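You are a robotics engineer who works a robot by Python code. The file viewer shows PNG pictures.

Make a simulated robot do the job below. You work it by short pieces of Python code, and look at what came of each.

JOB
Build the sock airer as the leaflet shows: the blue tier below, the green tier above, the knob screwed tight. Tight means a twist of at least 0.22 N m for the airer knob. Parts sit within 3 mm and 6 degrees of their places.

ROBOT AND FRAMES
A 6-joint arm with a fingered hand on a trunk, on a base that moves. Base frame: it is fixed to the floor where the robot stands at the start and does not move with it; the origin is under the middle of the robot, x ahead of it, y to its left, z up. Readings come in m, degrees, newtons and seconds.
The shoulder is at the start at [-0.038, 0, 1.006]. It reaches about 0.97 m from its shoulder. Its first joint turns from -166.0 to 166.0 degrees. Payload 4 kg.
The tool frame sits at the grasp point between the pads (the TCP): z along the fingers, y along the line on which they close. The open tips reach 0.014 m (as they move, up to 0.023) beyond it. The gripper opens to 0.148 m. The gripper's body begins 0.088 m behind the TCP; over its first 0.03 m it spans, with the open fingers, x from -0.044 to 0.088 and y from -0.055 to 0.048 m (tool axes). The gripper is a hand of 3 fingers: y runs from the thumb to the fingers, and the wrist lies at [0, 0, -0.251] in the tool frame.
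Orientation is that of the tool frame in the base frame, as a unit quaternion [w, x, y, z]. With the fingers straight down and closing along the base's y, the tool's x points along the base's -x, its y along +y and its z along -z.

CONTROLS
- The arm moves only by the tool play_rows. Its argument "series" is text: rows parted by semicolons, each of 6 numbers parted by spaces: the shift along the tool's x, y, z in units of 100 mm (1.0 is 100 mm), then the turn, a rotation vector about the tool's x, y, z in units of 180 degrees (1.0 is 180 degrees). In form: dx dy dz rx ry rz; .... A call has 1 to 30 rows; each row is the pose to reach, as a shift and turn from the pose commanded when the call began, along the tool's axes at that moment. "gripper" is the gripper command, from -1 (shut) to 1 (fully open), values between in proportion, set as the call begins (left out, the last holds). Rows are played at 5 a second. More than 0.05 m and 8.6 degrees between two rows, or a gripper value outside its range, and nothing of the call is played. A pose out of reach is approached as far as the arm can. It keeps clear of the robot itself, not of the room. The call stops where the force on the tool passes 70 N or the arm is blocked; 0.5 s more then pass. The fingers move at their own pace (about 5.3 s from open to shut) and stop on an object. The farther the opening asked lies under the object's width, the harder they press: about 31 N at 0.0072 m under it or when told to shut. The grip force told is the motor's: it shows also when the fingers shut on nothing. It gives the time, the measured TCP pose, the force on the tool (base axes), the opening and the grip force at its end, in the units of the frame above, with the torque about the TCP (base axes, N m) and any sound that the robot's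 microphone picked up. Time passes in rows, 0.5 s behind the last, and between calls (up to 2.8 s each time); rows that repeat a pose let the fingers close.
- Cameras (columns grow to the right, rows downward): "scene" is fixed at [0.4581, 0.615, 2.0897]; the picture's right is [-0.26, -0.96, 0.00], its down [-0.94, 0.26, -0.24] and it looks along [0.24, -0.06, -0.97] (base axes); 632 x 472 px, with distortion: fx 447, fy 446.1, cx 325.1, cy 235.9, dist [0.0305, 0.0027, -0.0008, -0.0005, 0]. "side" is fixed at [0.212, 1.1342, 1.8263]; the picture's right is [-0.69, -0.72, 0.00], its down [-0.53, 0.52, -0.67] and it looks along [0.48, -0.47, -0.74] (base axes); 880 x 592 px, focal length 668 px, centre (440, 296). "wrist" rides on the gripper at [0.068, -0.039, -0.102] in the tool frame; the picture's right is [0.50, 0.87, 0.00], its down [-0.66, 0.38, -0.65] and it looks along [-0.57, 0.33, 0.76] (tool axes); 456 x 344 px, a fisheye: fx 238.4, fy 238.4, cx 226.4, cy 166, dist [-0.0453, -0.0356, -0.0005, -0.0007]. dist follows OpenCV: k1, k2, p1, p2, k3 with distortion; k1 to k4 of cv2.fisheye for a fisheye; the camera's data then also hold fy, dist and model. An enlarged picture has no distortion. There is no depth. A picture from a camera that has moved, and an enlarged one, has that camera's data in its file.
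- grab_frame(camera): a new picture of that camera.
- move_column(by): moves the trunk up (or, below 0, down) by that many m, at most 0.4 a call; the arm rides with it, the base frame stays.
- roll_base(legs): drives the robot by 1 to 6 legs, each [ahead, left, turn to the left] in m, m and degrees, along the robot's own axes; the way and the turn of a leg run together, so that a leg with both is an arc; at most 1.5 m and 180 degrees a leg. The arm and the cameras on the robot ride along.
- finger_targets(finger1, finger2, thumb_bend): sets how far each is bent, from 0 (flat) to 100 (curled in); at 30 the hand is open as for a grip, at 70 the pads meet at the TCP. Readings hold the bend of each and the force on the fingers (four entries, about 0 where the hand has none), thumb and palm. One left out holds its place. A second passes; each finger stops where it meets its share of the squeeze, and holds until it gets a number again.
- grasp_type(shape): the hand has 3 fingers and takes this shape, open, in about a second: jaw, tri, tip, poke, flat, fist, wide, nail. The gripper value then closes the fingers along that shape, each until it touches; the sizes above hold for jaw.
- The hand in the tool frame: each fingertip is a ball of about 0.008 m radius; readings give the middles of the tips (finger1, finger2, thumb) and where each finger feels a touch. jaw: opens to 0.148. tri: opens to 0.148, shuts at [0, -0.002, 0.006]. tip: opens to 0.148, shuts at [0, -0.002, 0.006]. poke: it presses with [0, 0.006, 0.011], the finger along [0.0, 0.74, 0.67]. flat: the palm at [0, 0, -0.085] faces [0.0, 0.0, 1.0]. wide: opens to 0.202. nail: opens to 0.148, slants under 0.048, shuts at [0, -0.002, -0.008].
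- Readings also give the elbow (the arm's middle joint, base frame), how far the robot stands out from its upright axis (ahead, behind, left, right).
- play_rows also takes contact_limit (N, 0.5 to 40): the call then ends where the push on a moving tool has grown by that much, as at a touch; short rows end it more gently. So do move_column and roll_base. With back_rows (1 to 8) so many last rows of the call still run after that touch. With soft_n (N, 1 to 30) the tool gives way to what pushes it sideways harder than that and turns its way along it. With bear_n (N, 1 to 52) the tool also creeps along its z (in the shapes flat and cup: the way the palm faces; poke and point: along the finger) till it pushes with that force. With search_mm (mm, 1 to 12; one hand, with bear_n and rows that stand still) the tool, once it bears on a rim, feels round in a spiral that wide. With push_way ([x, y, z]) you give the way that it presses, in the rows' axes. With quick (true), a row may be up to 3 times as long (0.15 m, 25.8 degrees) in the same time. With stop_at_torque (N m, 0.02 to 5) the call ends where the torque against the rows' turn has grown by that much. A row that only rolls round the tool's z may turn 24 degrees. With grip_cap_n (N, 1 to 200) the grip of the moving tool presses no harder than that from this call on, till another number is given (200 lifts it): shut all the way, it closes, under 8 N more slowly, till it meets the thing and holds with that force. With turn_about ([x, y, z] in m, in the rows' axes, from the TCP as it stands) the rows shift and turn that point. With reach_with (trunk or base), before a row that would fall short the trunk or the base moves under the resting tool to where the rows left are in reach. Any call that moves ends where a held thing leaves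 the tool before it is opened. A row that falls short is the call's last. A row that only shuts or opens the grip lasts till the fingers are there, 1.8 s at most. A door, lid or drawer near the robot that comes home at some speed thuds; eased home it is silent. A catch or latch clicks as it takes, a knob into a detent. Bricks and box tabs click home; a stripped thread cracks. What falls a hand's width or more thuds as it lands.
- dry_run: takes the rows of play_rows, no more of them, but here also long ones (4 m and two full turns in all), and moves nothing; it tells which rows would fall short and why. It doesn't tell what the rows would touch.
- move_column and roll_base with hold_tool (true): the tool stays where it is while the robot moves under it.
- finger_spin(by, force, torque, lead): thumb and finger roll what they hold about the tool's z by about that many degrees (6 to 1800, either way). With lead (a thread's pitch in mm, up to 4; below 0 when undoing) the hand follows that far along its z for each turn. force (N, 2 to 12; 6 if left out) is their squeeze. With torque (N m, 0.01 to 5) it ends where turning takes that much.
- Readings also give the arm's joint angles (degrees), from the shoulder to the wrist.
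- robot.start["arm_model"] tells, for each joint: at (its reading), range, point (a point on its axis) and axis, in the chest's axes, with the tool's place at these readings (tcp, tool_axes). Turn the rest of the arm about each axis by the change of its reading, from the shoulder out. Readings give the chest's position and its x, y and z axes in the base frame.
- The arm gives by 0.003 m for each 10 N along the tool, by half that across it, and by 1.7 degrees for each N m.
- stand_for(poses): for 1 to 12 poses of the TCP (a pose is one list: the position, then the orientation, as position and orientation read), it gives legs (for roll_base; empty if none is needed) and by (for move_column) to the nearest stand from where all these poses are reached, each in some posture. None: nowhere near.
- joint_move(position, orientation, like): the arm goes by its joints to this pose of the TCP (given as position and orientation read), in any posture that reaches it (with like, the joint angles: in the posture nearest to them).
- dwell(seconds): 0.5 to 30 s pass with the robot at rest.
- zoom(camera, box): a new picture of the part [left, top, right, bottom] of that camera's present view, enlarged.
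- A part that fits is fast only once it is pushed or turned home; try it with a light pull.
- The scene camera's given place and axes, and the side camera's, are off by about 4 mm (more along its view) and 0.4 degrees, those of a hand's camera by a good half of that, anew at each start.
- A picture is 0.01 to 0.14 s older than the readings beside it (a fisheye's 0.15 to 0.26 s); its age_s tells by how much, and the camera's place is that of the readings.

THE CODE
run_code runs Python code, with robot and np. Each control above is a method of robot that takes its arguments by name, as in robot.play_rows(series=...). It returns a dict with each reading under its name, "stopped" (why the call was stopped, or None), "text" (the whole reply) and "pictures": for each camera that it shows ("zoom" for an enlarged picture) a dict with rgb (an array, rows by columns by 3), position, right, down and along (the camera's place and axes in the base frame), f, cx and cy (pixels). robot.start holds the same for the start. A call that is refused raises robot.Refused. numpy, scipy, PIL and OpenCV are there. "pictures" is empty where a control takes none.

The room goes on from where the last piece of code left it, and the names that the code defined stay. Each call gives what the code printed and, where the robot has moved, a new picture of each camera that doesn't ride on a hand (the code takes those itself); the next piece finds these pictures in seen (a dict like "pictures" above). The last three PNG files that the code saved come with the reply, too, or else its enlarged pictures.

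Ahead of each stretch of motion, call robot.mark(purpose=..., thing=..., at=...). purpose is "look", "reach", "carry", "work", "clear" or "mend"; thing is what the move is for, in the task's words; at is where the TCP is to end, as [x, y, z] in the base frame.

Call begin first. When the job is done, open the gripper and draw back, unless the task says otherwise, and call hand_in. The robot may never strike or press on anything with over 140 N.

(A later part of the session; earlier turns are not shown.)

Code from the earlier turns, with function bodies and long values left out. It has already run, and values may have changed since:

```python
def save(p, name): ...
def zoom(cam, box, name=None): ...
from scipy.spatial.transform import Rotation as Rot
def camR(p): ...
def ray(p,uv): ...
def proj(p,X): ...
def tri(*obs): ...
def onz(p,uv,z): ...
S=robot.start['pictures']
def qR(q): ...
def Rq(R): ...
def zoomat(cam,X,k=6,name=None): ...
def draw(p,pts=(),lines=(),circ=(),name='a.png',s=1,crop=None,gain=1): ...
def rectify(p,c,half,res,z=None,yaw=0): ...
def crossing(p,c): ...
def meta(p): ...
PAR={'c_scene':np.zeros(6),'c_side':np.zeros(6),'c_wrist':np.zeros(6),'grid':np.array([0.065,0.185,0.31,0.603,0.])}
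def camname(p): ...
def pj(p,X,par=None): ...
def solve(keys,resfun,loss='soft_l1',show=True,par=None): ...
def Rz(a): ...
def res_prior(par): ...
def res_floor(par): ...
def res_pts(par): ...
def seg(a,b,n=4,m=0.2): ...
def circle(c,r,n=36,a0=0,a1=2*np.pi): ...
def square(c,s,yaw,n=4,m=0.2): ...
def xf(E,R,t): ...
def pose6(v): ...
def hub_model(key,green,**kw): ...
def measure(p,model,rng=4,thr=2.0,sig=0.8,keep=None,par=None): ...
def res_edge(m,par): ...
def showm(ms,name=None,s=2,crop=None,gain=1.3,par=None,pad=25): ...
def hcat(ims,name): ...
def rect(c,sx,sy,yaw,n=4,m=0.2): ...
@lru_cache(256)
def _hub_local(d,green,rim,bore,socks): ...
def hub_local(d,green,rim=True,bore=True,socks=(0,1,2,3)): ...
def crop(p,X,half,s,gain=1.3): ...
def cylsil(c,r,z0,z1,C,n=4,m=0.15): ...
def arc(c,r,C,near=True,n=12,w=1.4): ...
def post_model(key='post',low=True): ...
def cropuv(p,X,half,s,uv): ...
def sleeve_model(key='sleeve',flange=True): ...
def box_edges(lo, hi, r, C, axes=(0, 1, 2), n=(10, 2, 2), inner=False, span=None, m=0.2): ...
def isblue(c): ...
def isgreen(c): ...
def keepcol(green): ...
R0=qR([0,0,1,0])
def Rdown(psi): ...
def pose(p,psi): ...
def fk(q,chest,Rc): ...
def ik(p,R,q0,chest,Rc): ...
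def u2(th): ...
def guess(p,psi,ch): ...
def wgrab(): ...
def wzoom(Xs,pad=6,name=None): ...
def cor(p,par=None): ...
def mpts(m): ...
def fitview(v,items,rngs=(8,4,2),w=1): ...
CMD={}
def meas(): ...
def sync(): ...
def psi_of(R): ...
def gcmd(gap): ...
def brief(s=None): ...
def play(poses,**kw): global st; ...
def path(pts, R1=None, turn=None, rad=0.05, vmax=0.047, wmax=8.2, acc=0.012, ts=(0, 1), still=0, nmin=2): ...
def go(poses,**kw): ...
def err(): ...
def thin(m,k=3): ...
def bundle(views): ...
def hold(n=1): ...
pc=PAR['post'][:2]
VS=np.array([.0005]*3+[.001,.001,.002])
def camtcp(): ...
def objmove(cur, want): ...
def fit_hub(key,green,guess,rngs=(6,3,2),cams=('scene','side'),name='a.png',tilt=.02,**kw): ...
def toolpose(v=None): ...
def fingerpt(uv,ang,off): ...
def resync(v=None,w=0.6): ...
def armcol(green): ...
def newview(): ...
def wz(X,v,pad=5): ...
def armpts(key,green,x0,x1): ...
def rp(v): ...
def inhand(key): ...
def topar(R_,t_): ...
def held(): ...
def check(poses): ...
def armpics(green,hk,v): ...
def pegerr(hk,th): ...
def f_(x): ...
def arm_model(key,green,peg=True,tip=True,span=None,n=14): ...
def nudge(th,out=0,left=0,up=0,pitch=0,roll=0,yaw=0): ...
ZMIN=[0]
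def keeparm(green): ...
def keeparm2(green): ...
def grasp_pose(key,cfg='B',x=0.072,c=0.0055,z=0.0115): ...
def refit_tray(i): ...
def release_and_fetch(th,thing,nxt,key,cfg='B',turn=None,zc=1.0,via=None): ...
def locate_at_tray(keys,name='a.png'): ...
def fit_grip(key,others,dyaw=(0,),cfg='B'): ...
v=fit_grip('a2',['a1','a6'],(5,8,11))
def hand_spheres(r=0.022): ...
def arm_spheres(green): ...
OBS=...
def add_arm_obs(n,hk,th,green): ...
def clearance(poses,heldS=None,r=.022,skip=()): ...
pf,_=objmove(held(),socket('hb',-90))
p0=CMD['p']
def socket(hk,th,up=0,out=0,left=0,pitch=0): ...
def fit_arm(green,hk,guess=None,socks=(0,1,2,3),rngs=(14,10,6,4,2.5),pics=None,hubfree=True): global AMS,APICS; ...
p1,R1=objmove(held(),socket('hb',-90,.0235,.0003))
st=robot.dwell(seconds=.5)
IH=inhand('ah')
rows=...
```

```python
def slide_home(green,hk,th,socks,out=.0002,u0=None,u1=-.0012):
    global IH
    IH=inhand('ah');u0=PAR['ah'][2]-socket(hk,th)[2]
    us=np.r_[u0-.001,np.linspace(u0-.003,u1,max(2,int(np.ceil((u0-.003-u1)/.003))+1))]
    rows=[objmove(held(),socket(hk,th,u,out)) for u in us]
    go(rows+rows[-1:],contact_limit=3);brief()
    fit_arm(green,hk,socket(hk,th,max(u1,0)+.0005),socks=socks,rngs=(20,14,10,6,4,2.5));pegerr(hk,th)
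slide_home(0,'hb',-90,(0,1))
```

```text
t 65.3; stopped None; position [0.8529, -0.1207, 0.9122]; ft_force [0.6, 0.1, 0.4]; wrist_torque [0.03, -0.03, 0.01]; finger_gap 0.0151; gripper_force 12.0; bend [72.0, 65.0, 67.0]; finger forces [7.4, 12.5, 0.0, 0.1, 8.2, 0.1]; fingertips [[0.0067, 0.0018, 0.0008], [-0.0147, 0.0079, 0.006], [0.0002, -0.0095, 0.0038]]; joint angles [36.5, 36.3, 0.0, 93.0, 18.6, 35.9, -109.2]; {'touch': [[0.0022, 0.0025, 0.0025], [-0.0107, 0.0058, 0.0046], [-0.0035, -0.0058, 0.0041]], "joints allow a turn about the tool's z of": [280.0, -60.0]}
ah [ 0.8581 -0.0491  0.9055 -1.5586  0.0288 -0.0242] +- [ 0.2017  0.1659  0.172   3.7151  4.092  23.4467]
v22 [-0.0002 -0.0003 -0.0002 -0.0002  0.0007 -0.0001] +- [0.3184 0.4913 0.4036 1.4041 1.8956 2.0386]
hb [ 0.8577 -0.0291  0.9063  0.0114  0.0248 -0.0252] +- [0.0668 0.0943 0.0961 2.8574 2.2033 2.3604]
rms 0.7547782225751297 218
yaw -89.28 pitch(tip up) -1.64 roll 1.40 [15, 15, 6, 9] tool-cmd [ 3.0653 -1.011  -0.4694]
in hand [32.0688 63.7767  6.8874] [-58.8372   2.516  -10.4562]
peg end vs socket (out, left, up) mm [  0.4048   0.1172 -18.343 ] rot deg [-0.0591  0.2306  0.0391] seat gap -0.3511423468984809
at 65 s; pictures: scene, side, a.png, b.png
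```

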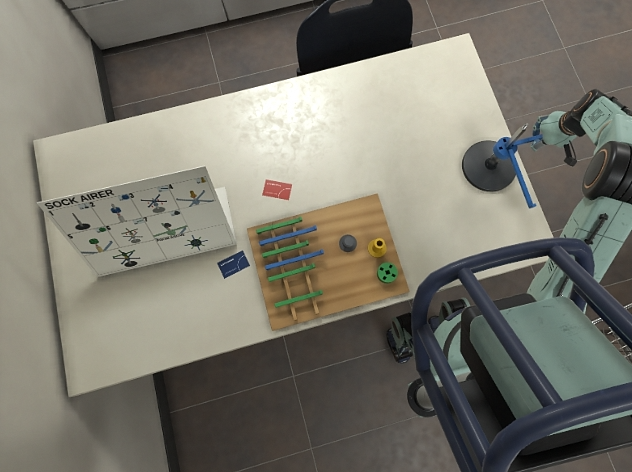

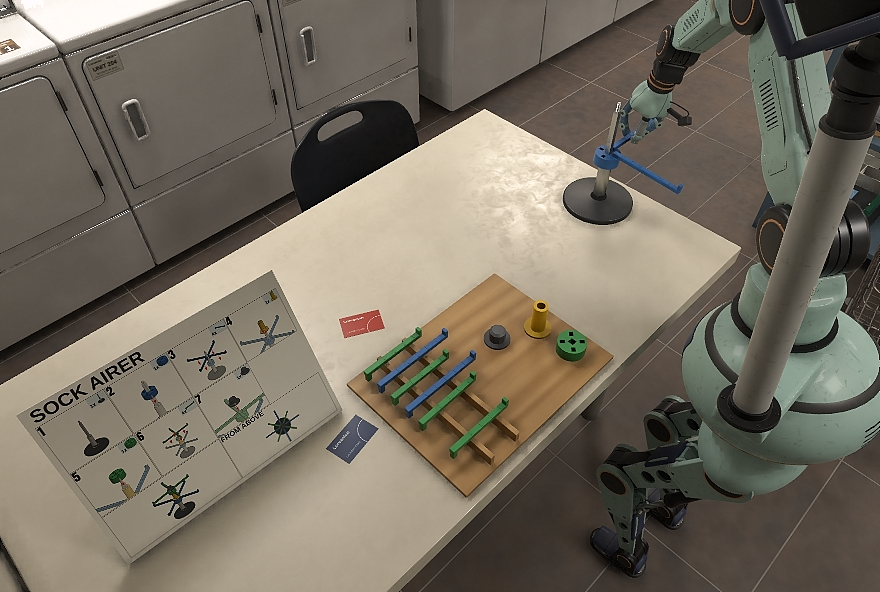

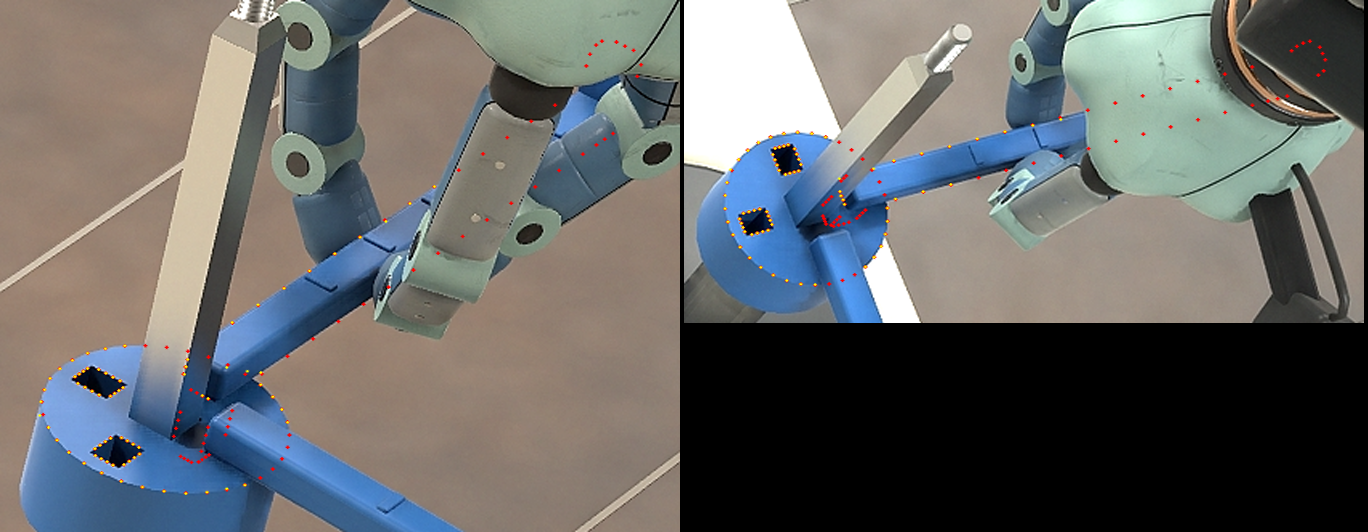

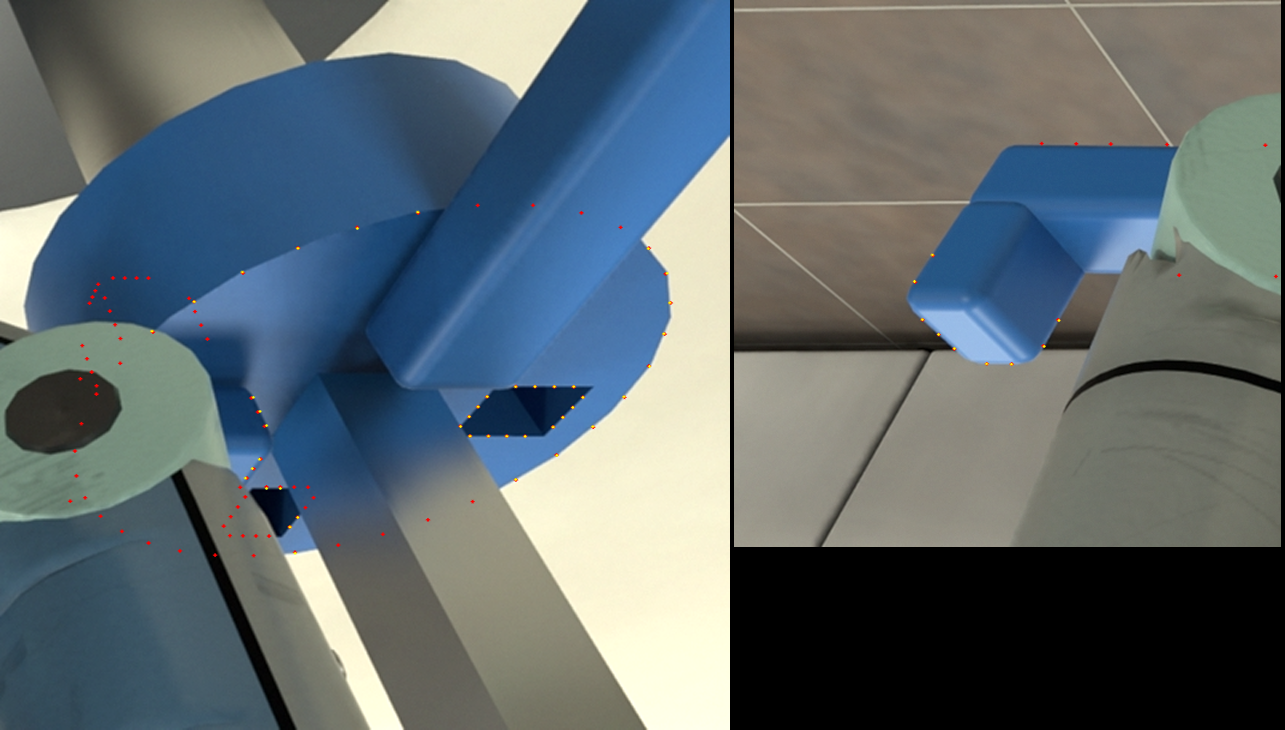

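```python
def release_and_fetch(th,thing,nxt,g,Rg,turn=None,zc=1.0,via=None,hover=.028,gap=None,ts=(.15,.92),skip=()):
    robot.mark(purpose='clear',thing=thing,at=[float(x) for x in CMD['p']+[0,0,.05]])
    tp,tR=toolpose(APICS[2]['_v']);CMD['p']=CMD['p']+(tp-CMD['p'])*.7
    CMD['R']=Rot.from_rotvec(Rot.from_matrix(tR@CMD['R'].T).as_rotvec()*.5).as_matrix()@CMD['R']
    p0=CMD['p']
    pts=[np.r_[p0[:2],zc]+.008*u2(th)]+(via or [])+[g+[0,0,hover+.08],g+[0,0,hover]]
    rows=path(pts,Rg,turn=turn,rad=.06,ts=ts,still=2)
    assert check(rows) and clearance(rows,skip=skip)>.01
    go(hold(1),gripper=gcmd(0.031));brief()
    assert st['finger_gap']>.027 and max(st['finger forces'])<1
    robot.mark(purpose='reach',thing=nxt,at=[float(x) for x in g])
    go(rows,**({} if gap is None else {'gripper':gcmd(gap)}));brief()
for i in(1,3,4,5): refit_tray(i)
g,Rg=grasp_pose('a4')
release_and_fetch(-90,'blue arm','blue arm',g,Rg,zc=1.01,via=[[.75,-.13,1.02],[.72,.2,1.0]])
add_arm_obs('b270','hb',-90,0)
v=locate_at_tray(['a4','a6','a3'])
```

```text
a1 moved [ 0.0506 -0.0574 -0.1472  0.1712]
a3 moved [ 1.4385  0.097  -0.1243 21.7696]
a4 moved [-0.0233  0.0092  0.0345  0.0503]
a5 moved [ 0.0092 -0.0097  0.0344 -0.169 ]
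rows 28 min [ -51.    0.    0.   87.  -11.   32. -113.] max [ 43.  48.   0. 133.  18.  46.  -3.] err 0.0
clearance {'post': (38, 1), 'hubb': (36, 1), 'b180': (38, 1)} of 28
t 66.5; stopped None; position [0.8529, -0.1207, 0.9121]; ft_force [1.0, -0.1, 0.3]; wrist_torque [-0.02, -0.01, 0.0]; finger_gap 0.0306; gripper_force 0.2; bend [62.0, 61.0, 61.0]; finger forces [0.0, 0.1, 0.0, 0.1, 0.0, 0.1]; fingertips [[0.0184, 0.0112, 0.0061], [-0.0212, 0.0119, 0.0062], [-0.0001, -0.0234, 0.0054]]; joint angles [36.5, 36.3, 0.0, 93.0, 18.6, 35.9, -109.2]; {'mean force': [-0.17, -0.44, -0.05], "joints allow a turn about the tool's z of": [280.0, -60.0]}
t 72.2; stopped None; position [0.7147, 0.6493, 0.8333]; ft_force [0.0, -0.1, -0.1]; wrist_torque [0.0, 0.04, 0.02]; finger_gap 0.0306; gripper_force 0.1; bend [62.0, 61.0, 61.0]; finger forces [0.0, 0.1, 0.0, 0.1, 0.1, 0.1]; fingertips [[0.0198, 0.0111, 0.0062], [-0.0212, 0.0119, 0.0062], [-0.0001, -0.0234, 0.0054]]; joint angles [-50.8, 47.5, 0.0, 87.9, -9.3, 40.1, -2.6]; {'mean force': [-0.2, 0.03, -0.25], "joints allow a turn about the tool's z of": [170.0, -170.0]}
v23 [-0.0001  0.001  -0.0005  0.0006  0.0003  0.    ] +- [0.1189 0.2741 0.1394 1.3601 0.8955 0.6628]
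rms 0.44656974780307696 100
cmd [0.7153 0.6503 0.8323] fit [0.7136 0.6502 0.8336] cam [0.7137 0.6492 0.8341] rot [ 0.0297 -0.0724 -0.0652]
at 72 s; pictures: scene, side, a.png
```

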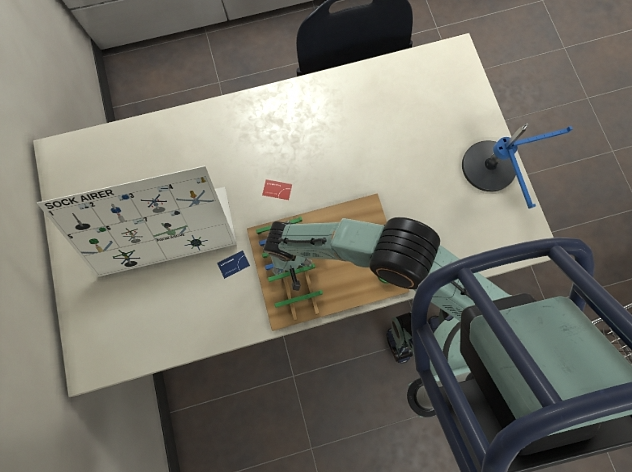

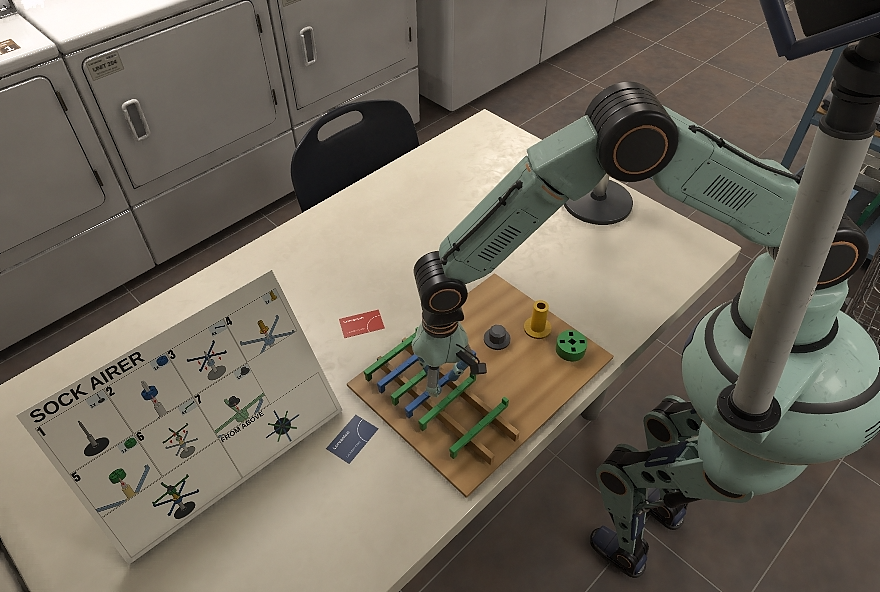

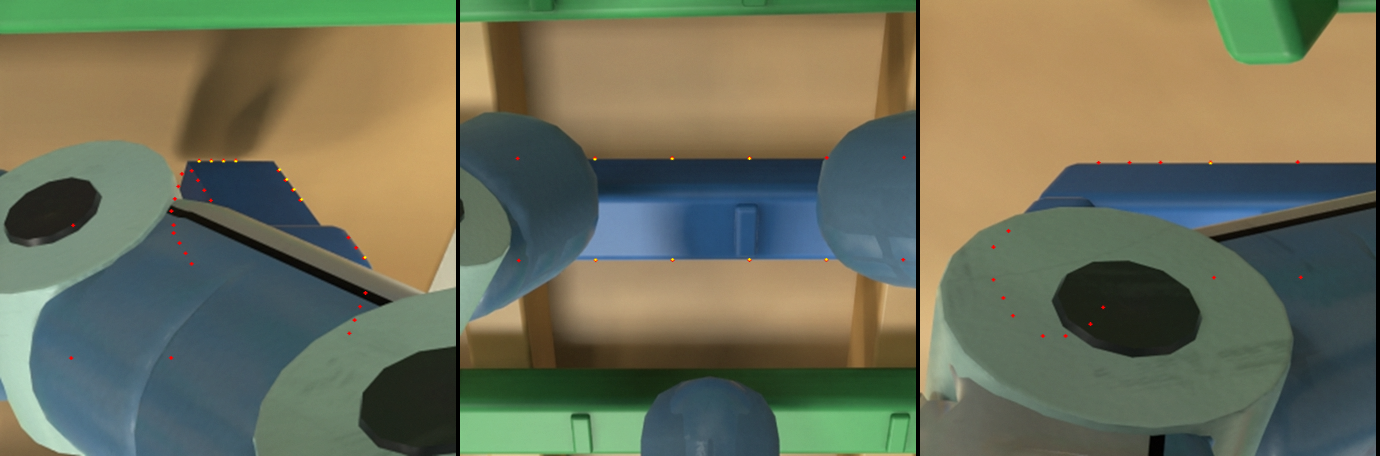

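```python
def descend(key,v,thing,cfg='B',c=.0063,z=.0125):
    tp,tR=toolpose(v);CMD['p']=tp
    g,Rg=grasp_pose(key,cfg,c=c,z=z)
    robot.mark(purpose='reach',thing=thing,at=[float(x) for x in g])
    go(path([g+[0,0,.016],g],Rg,rad=.006,vmax=.005,acc=.005,ts=(0,.5)),gripper=gcmd(0.0265),contact_limit=5);brief();wgrab();print(camtcp(),g)
    return not st['stopped'] and max(st['finger forces'])<2
if descend('a4',v,'blue arm'):
    st=robot.finger_targets(finger1=67,finger2=69,thumb_bend=67);brief();wgrab()
draw(S['wrist'],s=2,name='a.png');
```

```text
t 73.9; stopped None; position [0.7171, 0.6498, 0.8019]; ft_force [0.6, 0.5, 0.5]; wrist_torque [0.01, 0.0, 0.0]; finger_gap 0.0249; gripper_force 0.0; bend [63.0, 63.0, 63.0]; finger forces [0.0, 0.1, 0.0, 0.0, 0.0, 0.1]; fingertips [[0.0183, 0.0099, 0.0062], [-0.0185, 0.0096, 0.0067], [-0.0001, -0.021, 0.0061]]; joint angles [-50.4, 50.8, 0.0, 87.0, -9.8, 37.6, -2.4]; {"joints allow a turn about the tool's z of": [170.0, -170.0]}
[0.7146 0.6495 0.8034] [0.7145 0.6503 0.8053]
t 75.1; stopped None; position [0.7169, 0.6496, 0.8022]; ft_force [-0.3, -0.2, 1.9]; wrist_torque [0.0, -0.03, 0.01]; finger_gap 0.0044; gripper_force 2.4; bend [68.0, 63.0, 68.0]; finger forces [1.4, 2.9, 0.0, 0.0, 1.8, 0.0]; fingertips [[0.0107, 0.0069, 0.0069], [-0.0162, 0.0101, 0.009], [-0.0002, -0.011, 0.006]]; joint angles [-50.4, 50.8, 0.0, 87.1, -9.8, 37.6, -2.4]; {'mean force': [-0.22, -0.21, 0.79], 'touch': [[0.0046, 0.0092, 0.0065], [-0.0105, 0.0054, 0.0088], [-0.0051, -0.0076, 0.0064]]}
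at 75 s; pictures: scene, side, a.png
```

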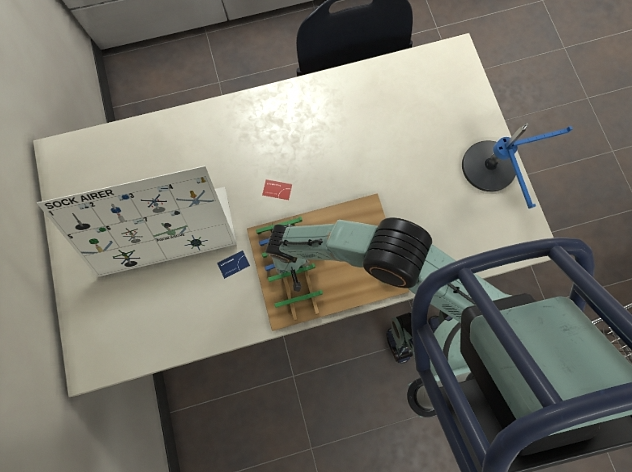

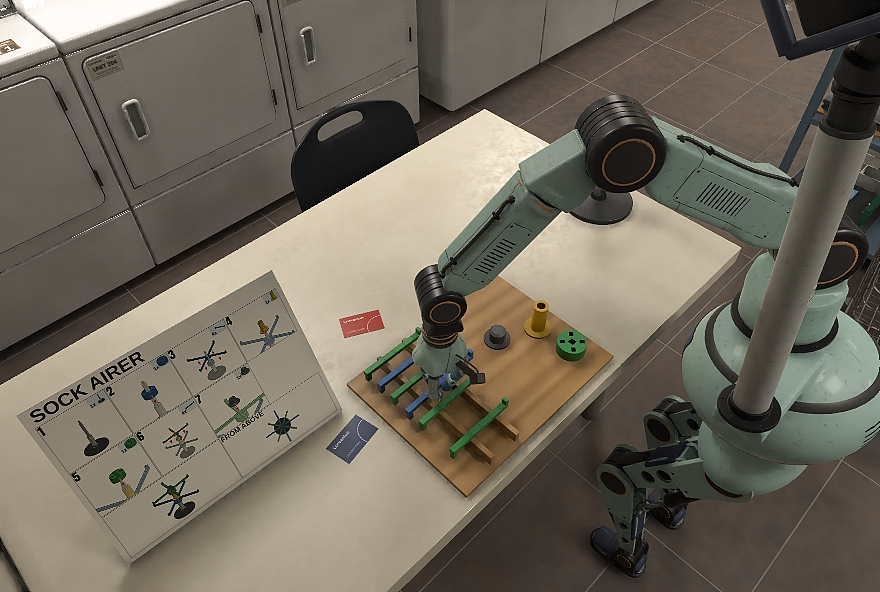

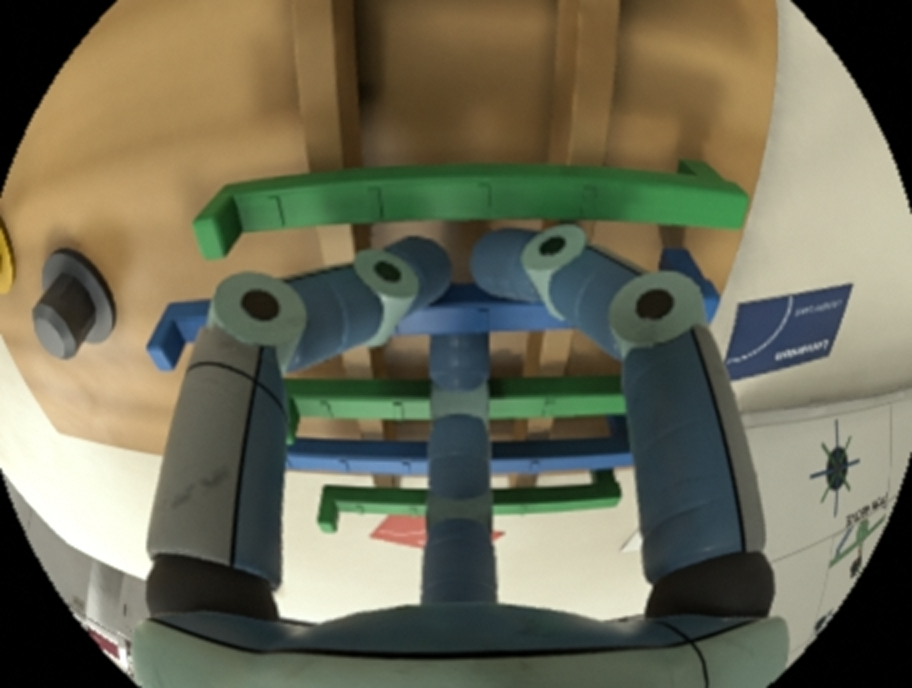

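```python
st=robot.dwell(seconds=0.5);brief()
v=fit_grip('a4',['a3','a7'],(0,3))
```

```text
t 75.6; stopped None; position [0.7171, 0.6497, 0.8021]; ft_force [-0.3, -1.4, 1.1]; wrist_torque [0.0, 0.0, -0.02]; finger_gap 0.0041; gripper_force 3.3; bend [68.0, 63.0, 67.0]; finger forces [1.7, 3.2, 0.0, 0.0, 1.7, 0.0]; fingertips [[0.0101, 0.0044, 0.0062], [-0.0162, 0.0089, 0.0095], [-0.0005, -0.0119, 0.0047]]; joint angles [-50.4, 50.8, 0.0, 87.0, -9.8, 37.6, -2.4]; {'mean force': [0.18, 0.32, 1.98], 'touch': [[0.0043, 0.008, 0.0071], [-0.0118, 0.0057, 0.0092], [-0.006, -0.0087, 0.0054]]}
v24 [ 0.0009  0.0005  0.0004 -0.0002  0.0015 -0.0003] +- [0.0641 0.1839 0.1332 0.8921 0.6928 0.607 ]
rms 0.43840360924435445 87
cmd [0.7145 0.6503 0.8053] fit [0.7152 0.6498 0.8038] cam [0.7144 0.6494 0.8035] rot [ 0.102  -0.1623 -0.0436]
82 [ 0.7178  0.7232  0.7935 -1.5235 -0.0036  0.0961] yaw -87.30 pitch(tip up) -0.05 roll -5.51
at 76 s; pictures: scene, side, c.png, a.png, b.png
```

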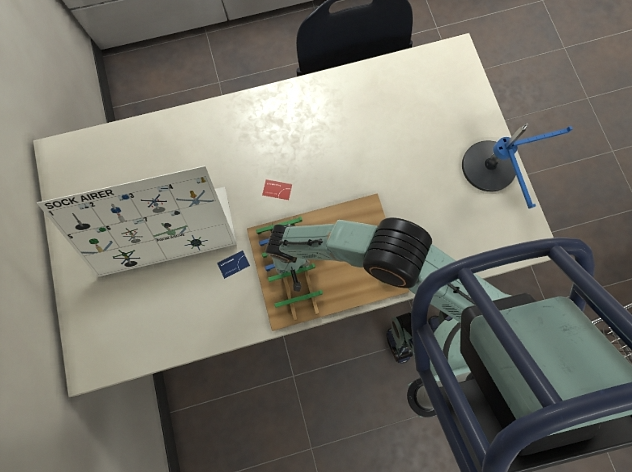

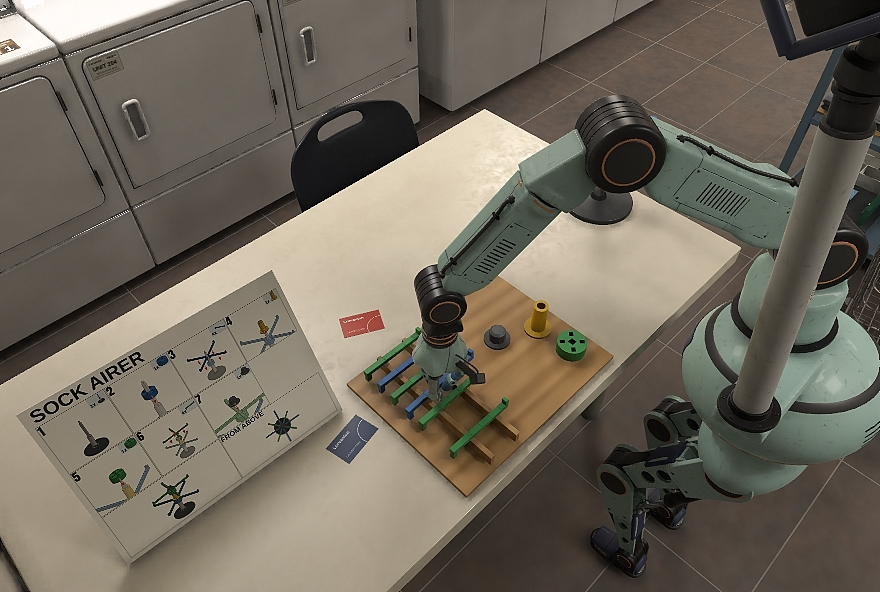

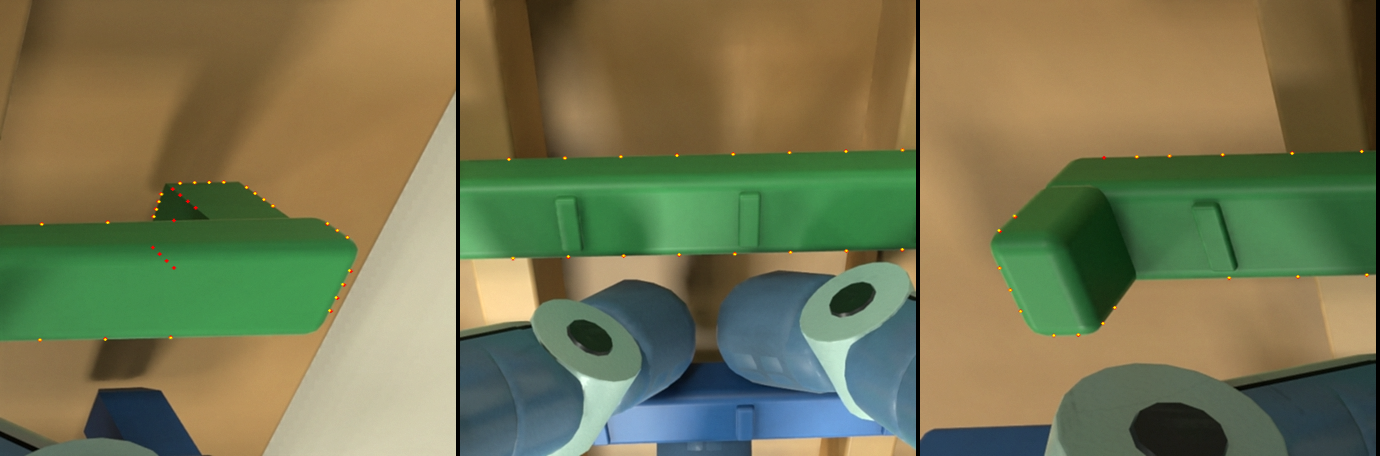

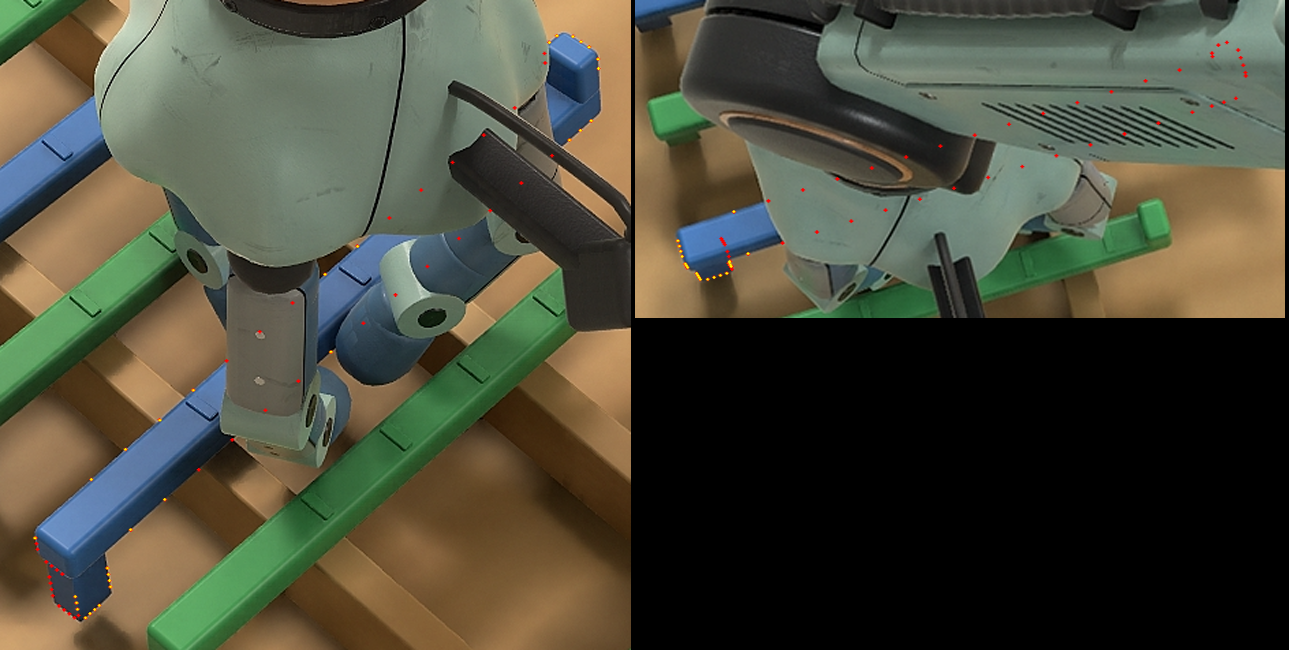

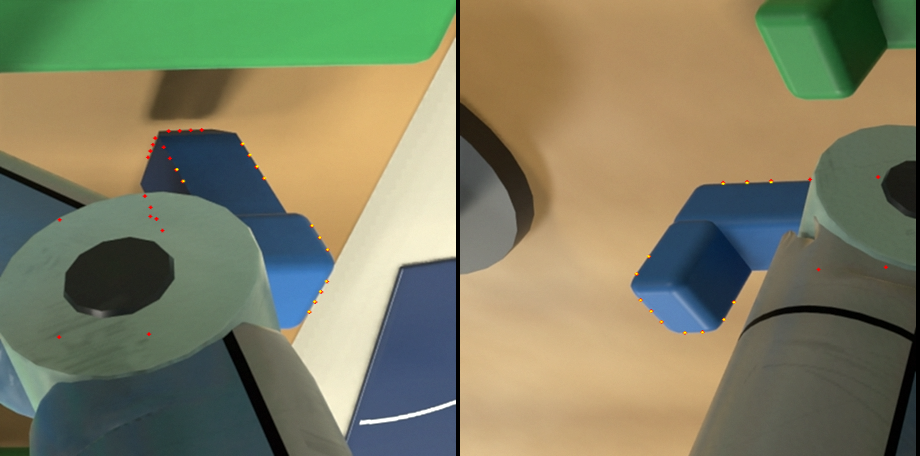

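```python
go(hold(1),gripper=-1,grip_cap_n=12);brief()
st=robot.dwell(seconds=0.5);brief()
v=fit_grip('a4',['a3','a7'],(0,3,6))
```

```text
t 76.7; stopped None; position [0.717, 0.6495, 0.8016]; ft_force [-0.2, -1.1, 0.3]; wrist_torque [0.03, 0.01, 0.0]; finger_gap 0.0051; gripper_force 12.2; bend [71.0, 64.0, 68.0]; finger forces [11.3, 14.8, 0.1, 0.1, 11.0, 0.1]; fingertips [[0.0066, 0.0002, 0.0057], [-0.0148, 0.0092, 0.0086], [0.0, -0.0091, 0.0039]]; joint angles [-50.4, 50.8, 0.0, 87.0, -9.8, 37.6, -2.4]; {'mean force': [-0.1, 0.17, 1.26], 'touch': [[0.0031, 0.0008, 0.0045], [-0.0096, 0.0063, 0.0078], [-0.0017, -0.0063, 0.0043]], "joints allow a turn about the tool's z of": [170.0, -170.0]}
t 77.2; stopped None; position [0.7171, 0.6496, 0.8017]; ft_force [0.9, -0.3, 0.6]; wrist_torque [0.01, 0.01, -0.05]; finger_gap 0.0045; gripper_force 12.3; bend [71.0, 64.0, 68.0]; finger forces [11.8, 15.3, 0.0, 0.0, 10.6, 0.0]; fingertips [[0.0066, 0.0002, 0.0057], [-0.0131, 0.0076, 0.0095], [-0.0002, -0.0094, 0.0051]]; joint angles [-50.4, 50.8, 0.0, 87.0, -9.8, 37.6, -2.4]; {'mean force': [0.16, -0.12, 0.55], 'touch': [[0.0034, 0.0009, 0.0049], [-0.0102, 0.0064, 0.0084], [-0.0016, -0.0066, 0.0048]]}
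v25 [ 0.0008  0.0005  0.0004 -0.0004  0.0018 -0.0003] +- [0.0665 0.1953 0.136  0.9537 0.7081 0.6418]
rms 0.4787889498672317 86
cmd [0.7145 0.6503 0.8053] fit [0.7151 0.6497 0.8034] cam [0.7145 0.6493 0.8031] rot [ 0.0774 -0.1143 -0.0492]
67 [ 0.7129  0.7231  0.7938 -1.4682 -0.0153  0.1515] yaw -84.12 pitch(tip up) -0.02 roll -8.72
at 77 s; pictures: scene, side, c.png, a.png, b.png
```

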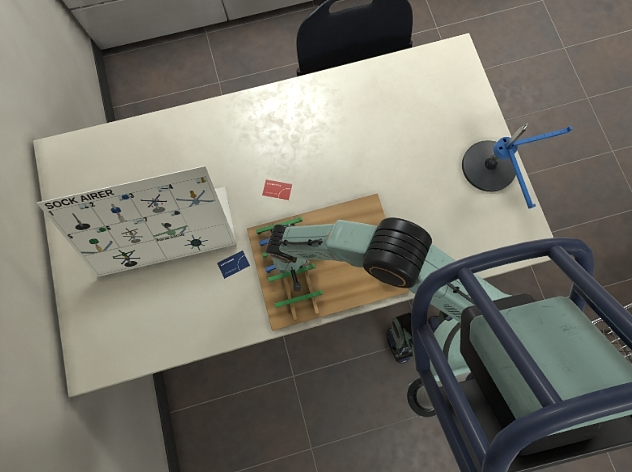

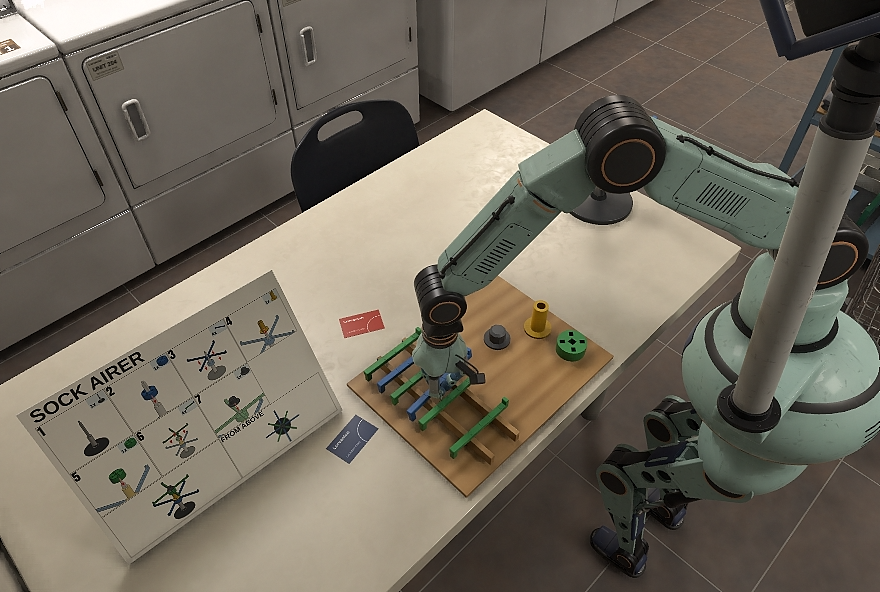

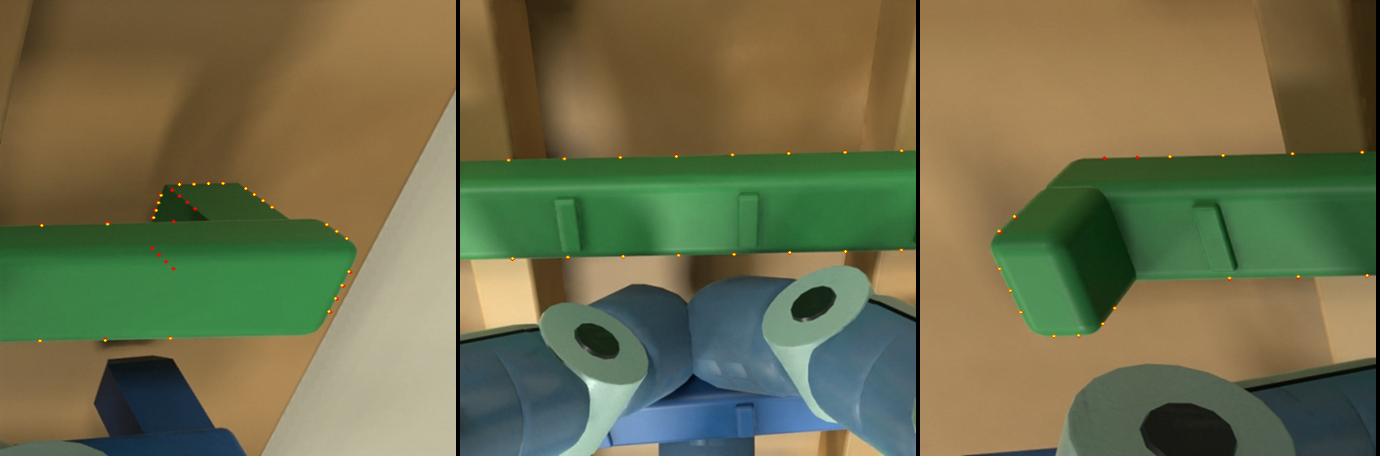

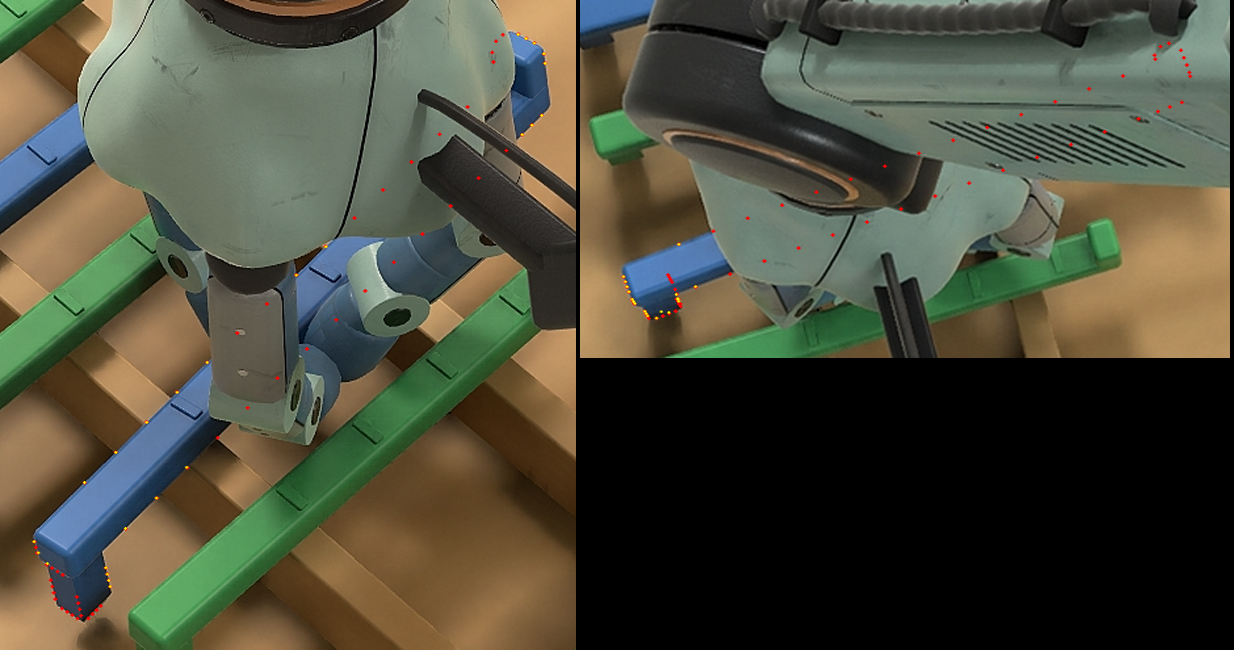

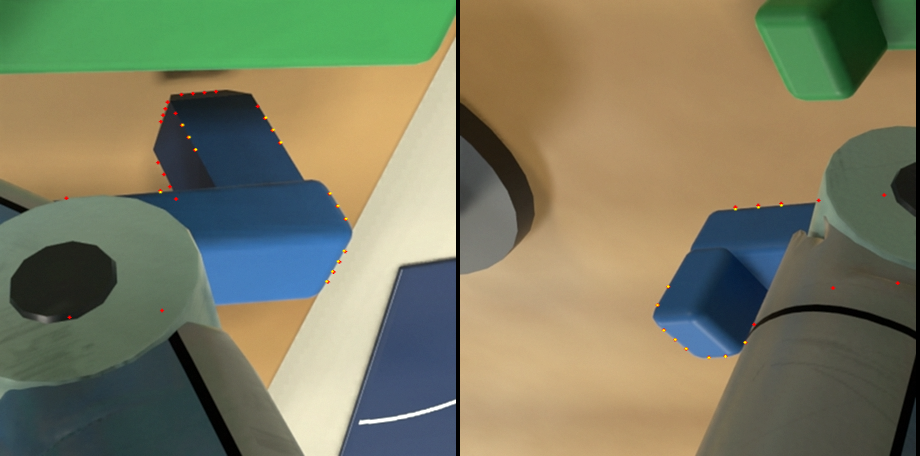

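```python
CMD['p']=toolpose(v)[0];IH=inhand('ah')
pf,_=objmove(held(),socket('hb',90))
robot.mark(purpose='carry',thing='blue arm',at=[float(x) for x in pf])
go(path([CMD['p']+[0,0,.012]],vmax=.005,acc=.004,still=2));brief()
def fit_wrist_only(green,v=None,extra=('side','scene')):
    L=.135 if green else .17;PAR['ah']=held();g0=PAR['ah'].copy()
    pics=[wz(armpts('ah',green,-.007,.01),v,14),wz(armpts('ah',green,L-.02,L),v,16)]+[zoomat(c,CMD['p'],6) for c in extra]
    for rng in (24,14,8,4,3):
        ms=[measure(q,arm_model('ah',green),rng if q.get('_v') else min(rng,7),keep=keeparm(green)) for q in pics]
        for m in ms[:2]: m['sd']=1.5
        r=solve(['ah'],lambda par:[res_edge(m,par) for m in ms]+[(par['ah']-g0)/[.004,.004,.004,.05,.1,.1]],show=False,loss='soft_l1' if rng>10 else 'cauchy')
    print(PAR['ah'],rp(PAR['ah']));hcat([showm([m],None,1) for m in ms[:2]]+[showm([m],None,456,True) for m in ms[2:3]],'b.png')
v=locate_at_tray(['a3','a7'],'c.png');fit_wrist_only(0,v)
```

```text
t 78.7; stopped None; position [0.7175, 0.6495, 0.8138]; ft_force [-0.3, 0.0, -0.1]; wrist_torque [-0.02, -0.02, 0.01]; finger_gap 0.0048; gripper_force 12.3; bend [71.0, 64.0, 68.0]; finger forces [13.2, 14.3, 0.0, 0.1, 11.2, 0.0]; fingertips [[0.0068, 0.0002, 0.0041], [-0.0142, 0.0091, 0.0085], [-0.0002, -0.0094, 0.0051]]; joint angles [-50.4, 49.6, 0.0, 87.1, -9.5, 38.7, -2.7]; {'mean force': [-0.17, -0.2, -0.43], 'touch': [[0.0031, 0.0001, 0.0051], [-0.0098, 0.0062, 0.0082], [-0.0005, -0.0063, 0.004]], "joints allow a turn about the tool's z of": [170.0, -170.0]}
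v26 [ 0.0007  0.0002  0.0003 -0.0001  0.0023 -0.0016] +- [0.0776 0.1886 0.1238 0.9642 0.706  0.5416]
rms 0.45109349309060365 86
cmd [0.7151 0.6497 0.8154] fit [0.7162 0.6501 0.8157] cam [0.7157 0.6501 0.8156] rot [ 0.1152 -0.0657 -0.1033]
[ 0.7108  0.7232  0.8093 -1.4249  0.017   0.1726] yaw -81.84 pitch(tip up) -2.39 roll -9.64
at 79 s; pictures: scene, side, c.png, b.png
```

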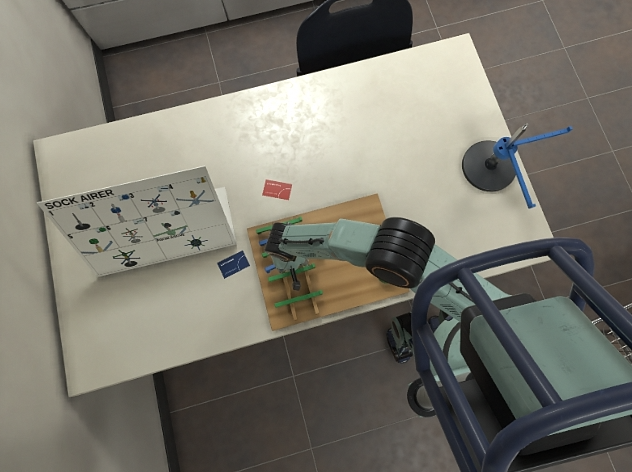

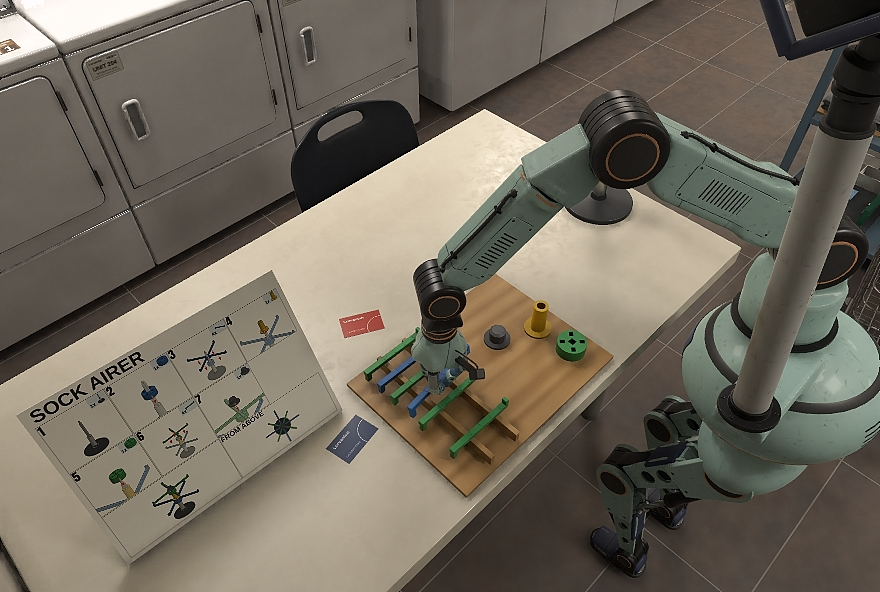

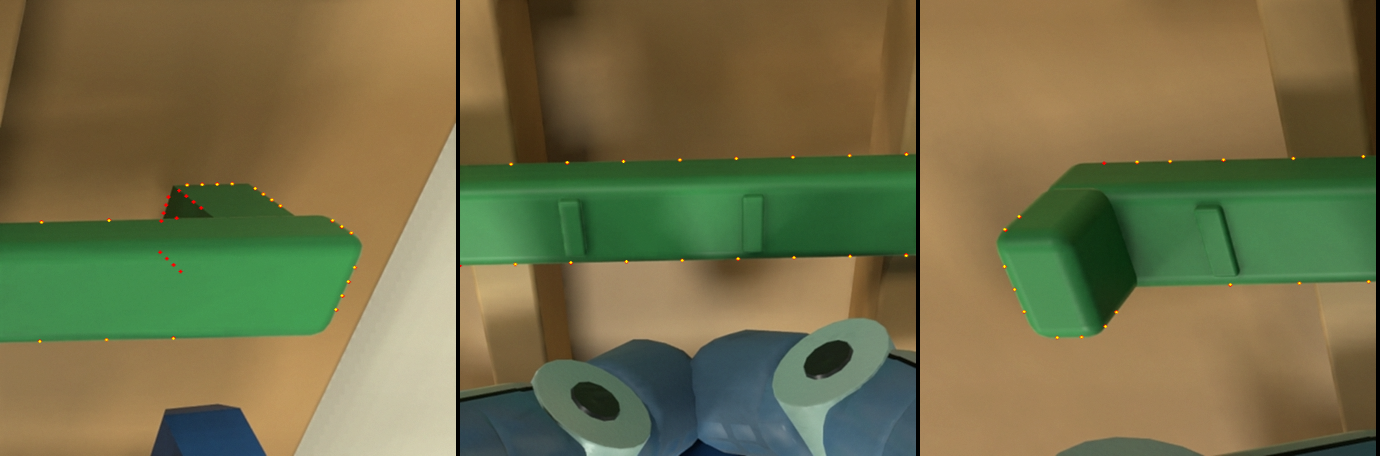

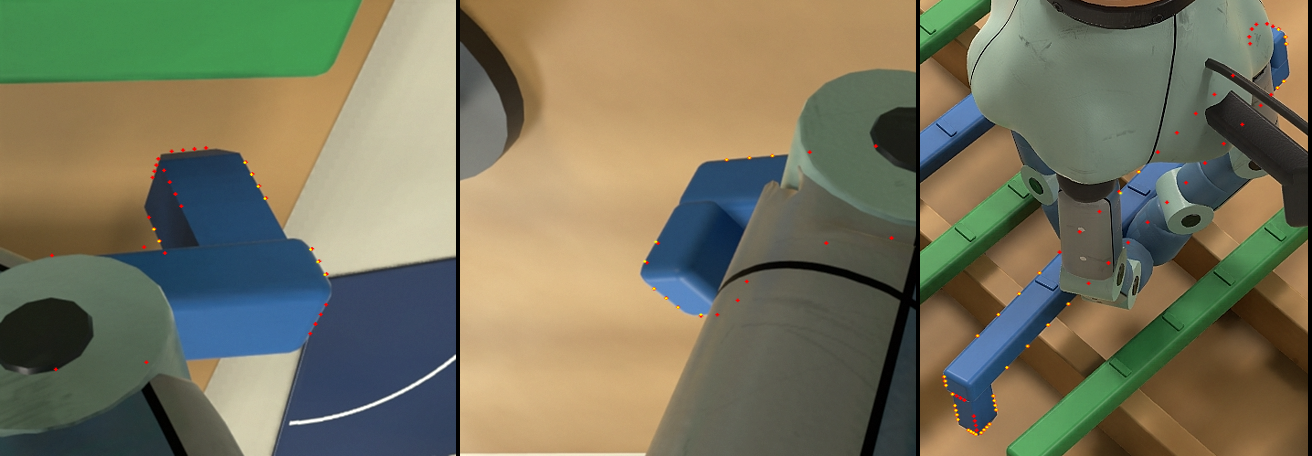

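```python
def carry_arm(green,hk,th,turn,via,socks,thing,zl=.92,ts=(.14,.9),rad=.08,up=.03):
    global IH
    IH=inhand('ah')
    p1,R1=objmove(held(),socket(hk,th,up,.003));pf,_=objmove(held(),socket(hk,th))
    robot.mark(purpose='carry',thing=thing,at=[float(x) for x in pf])
    p0=CMD['p']
    rows=path([np.r_[p0[:2],zl]]+via+[p1+.01*u2(th)+[0,0,.03],p1],R1,turn=turn,rad=rad,ts=ts,still=2)
    assert check(rows) and clearance(rows,arm_spheres(green))>.003
    go(rows)
    if st['stopped']: brief();return
    settle(0.8)
    ZMIN[0]=PAR[hk][2]-.001;fit_arm(green,hk,socks=socks,rngs=(24,14,10,6,4,2.5));pegerr(hk,th)
def settle(s=.5):
    global st
    st=robot.dwell(seconds=s);brief()
CMD['p']=toolpose(v)[0]
carry_arm(0,'hb',90,-180,[[.83,.25,.99]],(0,1),'blue arm')
```

```text
rows 36 min [-51.  21.   0.  87.  -9.  39.  -4.] max [ 17.  49.   0. 106.   4.  62. 110.] err 0.0
clearance {'post': (6, 34), 'hubb': (13, 34), 'b180': (17, 34), 'b270': (29, 34)} of 36
t 87.5; stopped None; position [0.863, 0.0653, 0.9479]; ft_force [0.0, 0.4, 0.3]; wrist_torque [0.01, -0.02, 0.0]; finger_gap 0.0053; gripper_force 12.1; bend [71.0, 64.0, 67.0]; finger forces [13.5, 14.4, 0.1, 0.0, 11.6, 0.0]; fingertips [[0.007, -0.0011, 0.0039], [-0.0143, 0.0073, 0.0091], [-0.0001, -0.0094, 0.0043]]; joint angles [16.4, 33.5, 0.0, 88.5, 3.4, 59.8, 108.6]; {'mean force': [-0.09, 0.07, -0.35], 'touch': [[0.0028, -0.001, 0.0049], [-0.0099, 0.0044, 0.0079], [-0.0012, -0.0057, 0.0051]]}
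ah [ 0.854  -0.0054  0.9381  1.5488  0.0178 -0.066 ] +- [0.0758 0.0987 0.1155 0.7337 0.6882 4.1637]
v27 [-0.0005  0.     -0.0012  0.0001 -0.0002  0.0007] +- [0.1863 0.2833 0.2019 0.9504 1.4446 1.3565]
hb [ 0.8577 -0.0293  0.9064  0.0063  0.0282 -0.0265] +- [0.0784 0.0939 0.1076 3.1381 2.6273 3.3591]
rms 0.7857371629920828 294
yaw 88.78 pitch(tip up) 1.10 roll -3.76 [53, 51, 27, 10] tool-cmd [-0.3891  1.5854  0.6277]
in hand [38.4217 62.0081  6.6842] [-54.3097   2.0135 -12.2566]
peg end vs socket (out, left, up) mm [ 5.1284  1.9809 13.0912] rot deg [-2.2686  0.5755 -1.5808] seat gap 31.129961772304092
at 88 s; pictures: scene, side, a.png, b.png
```

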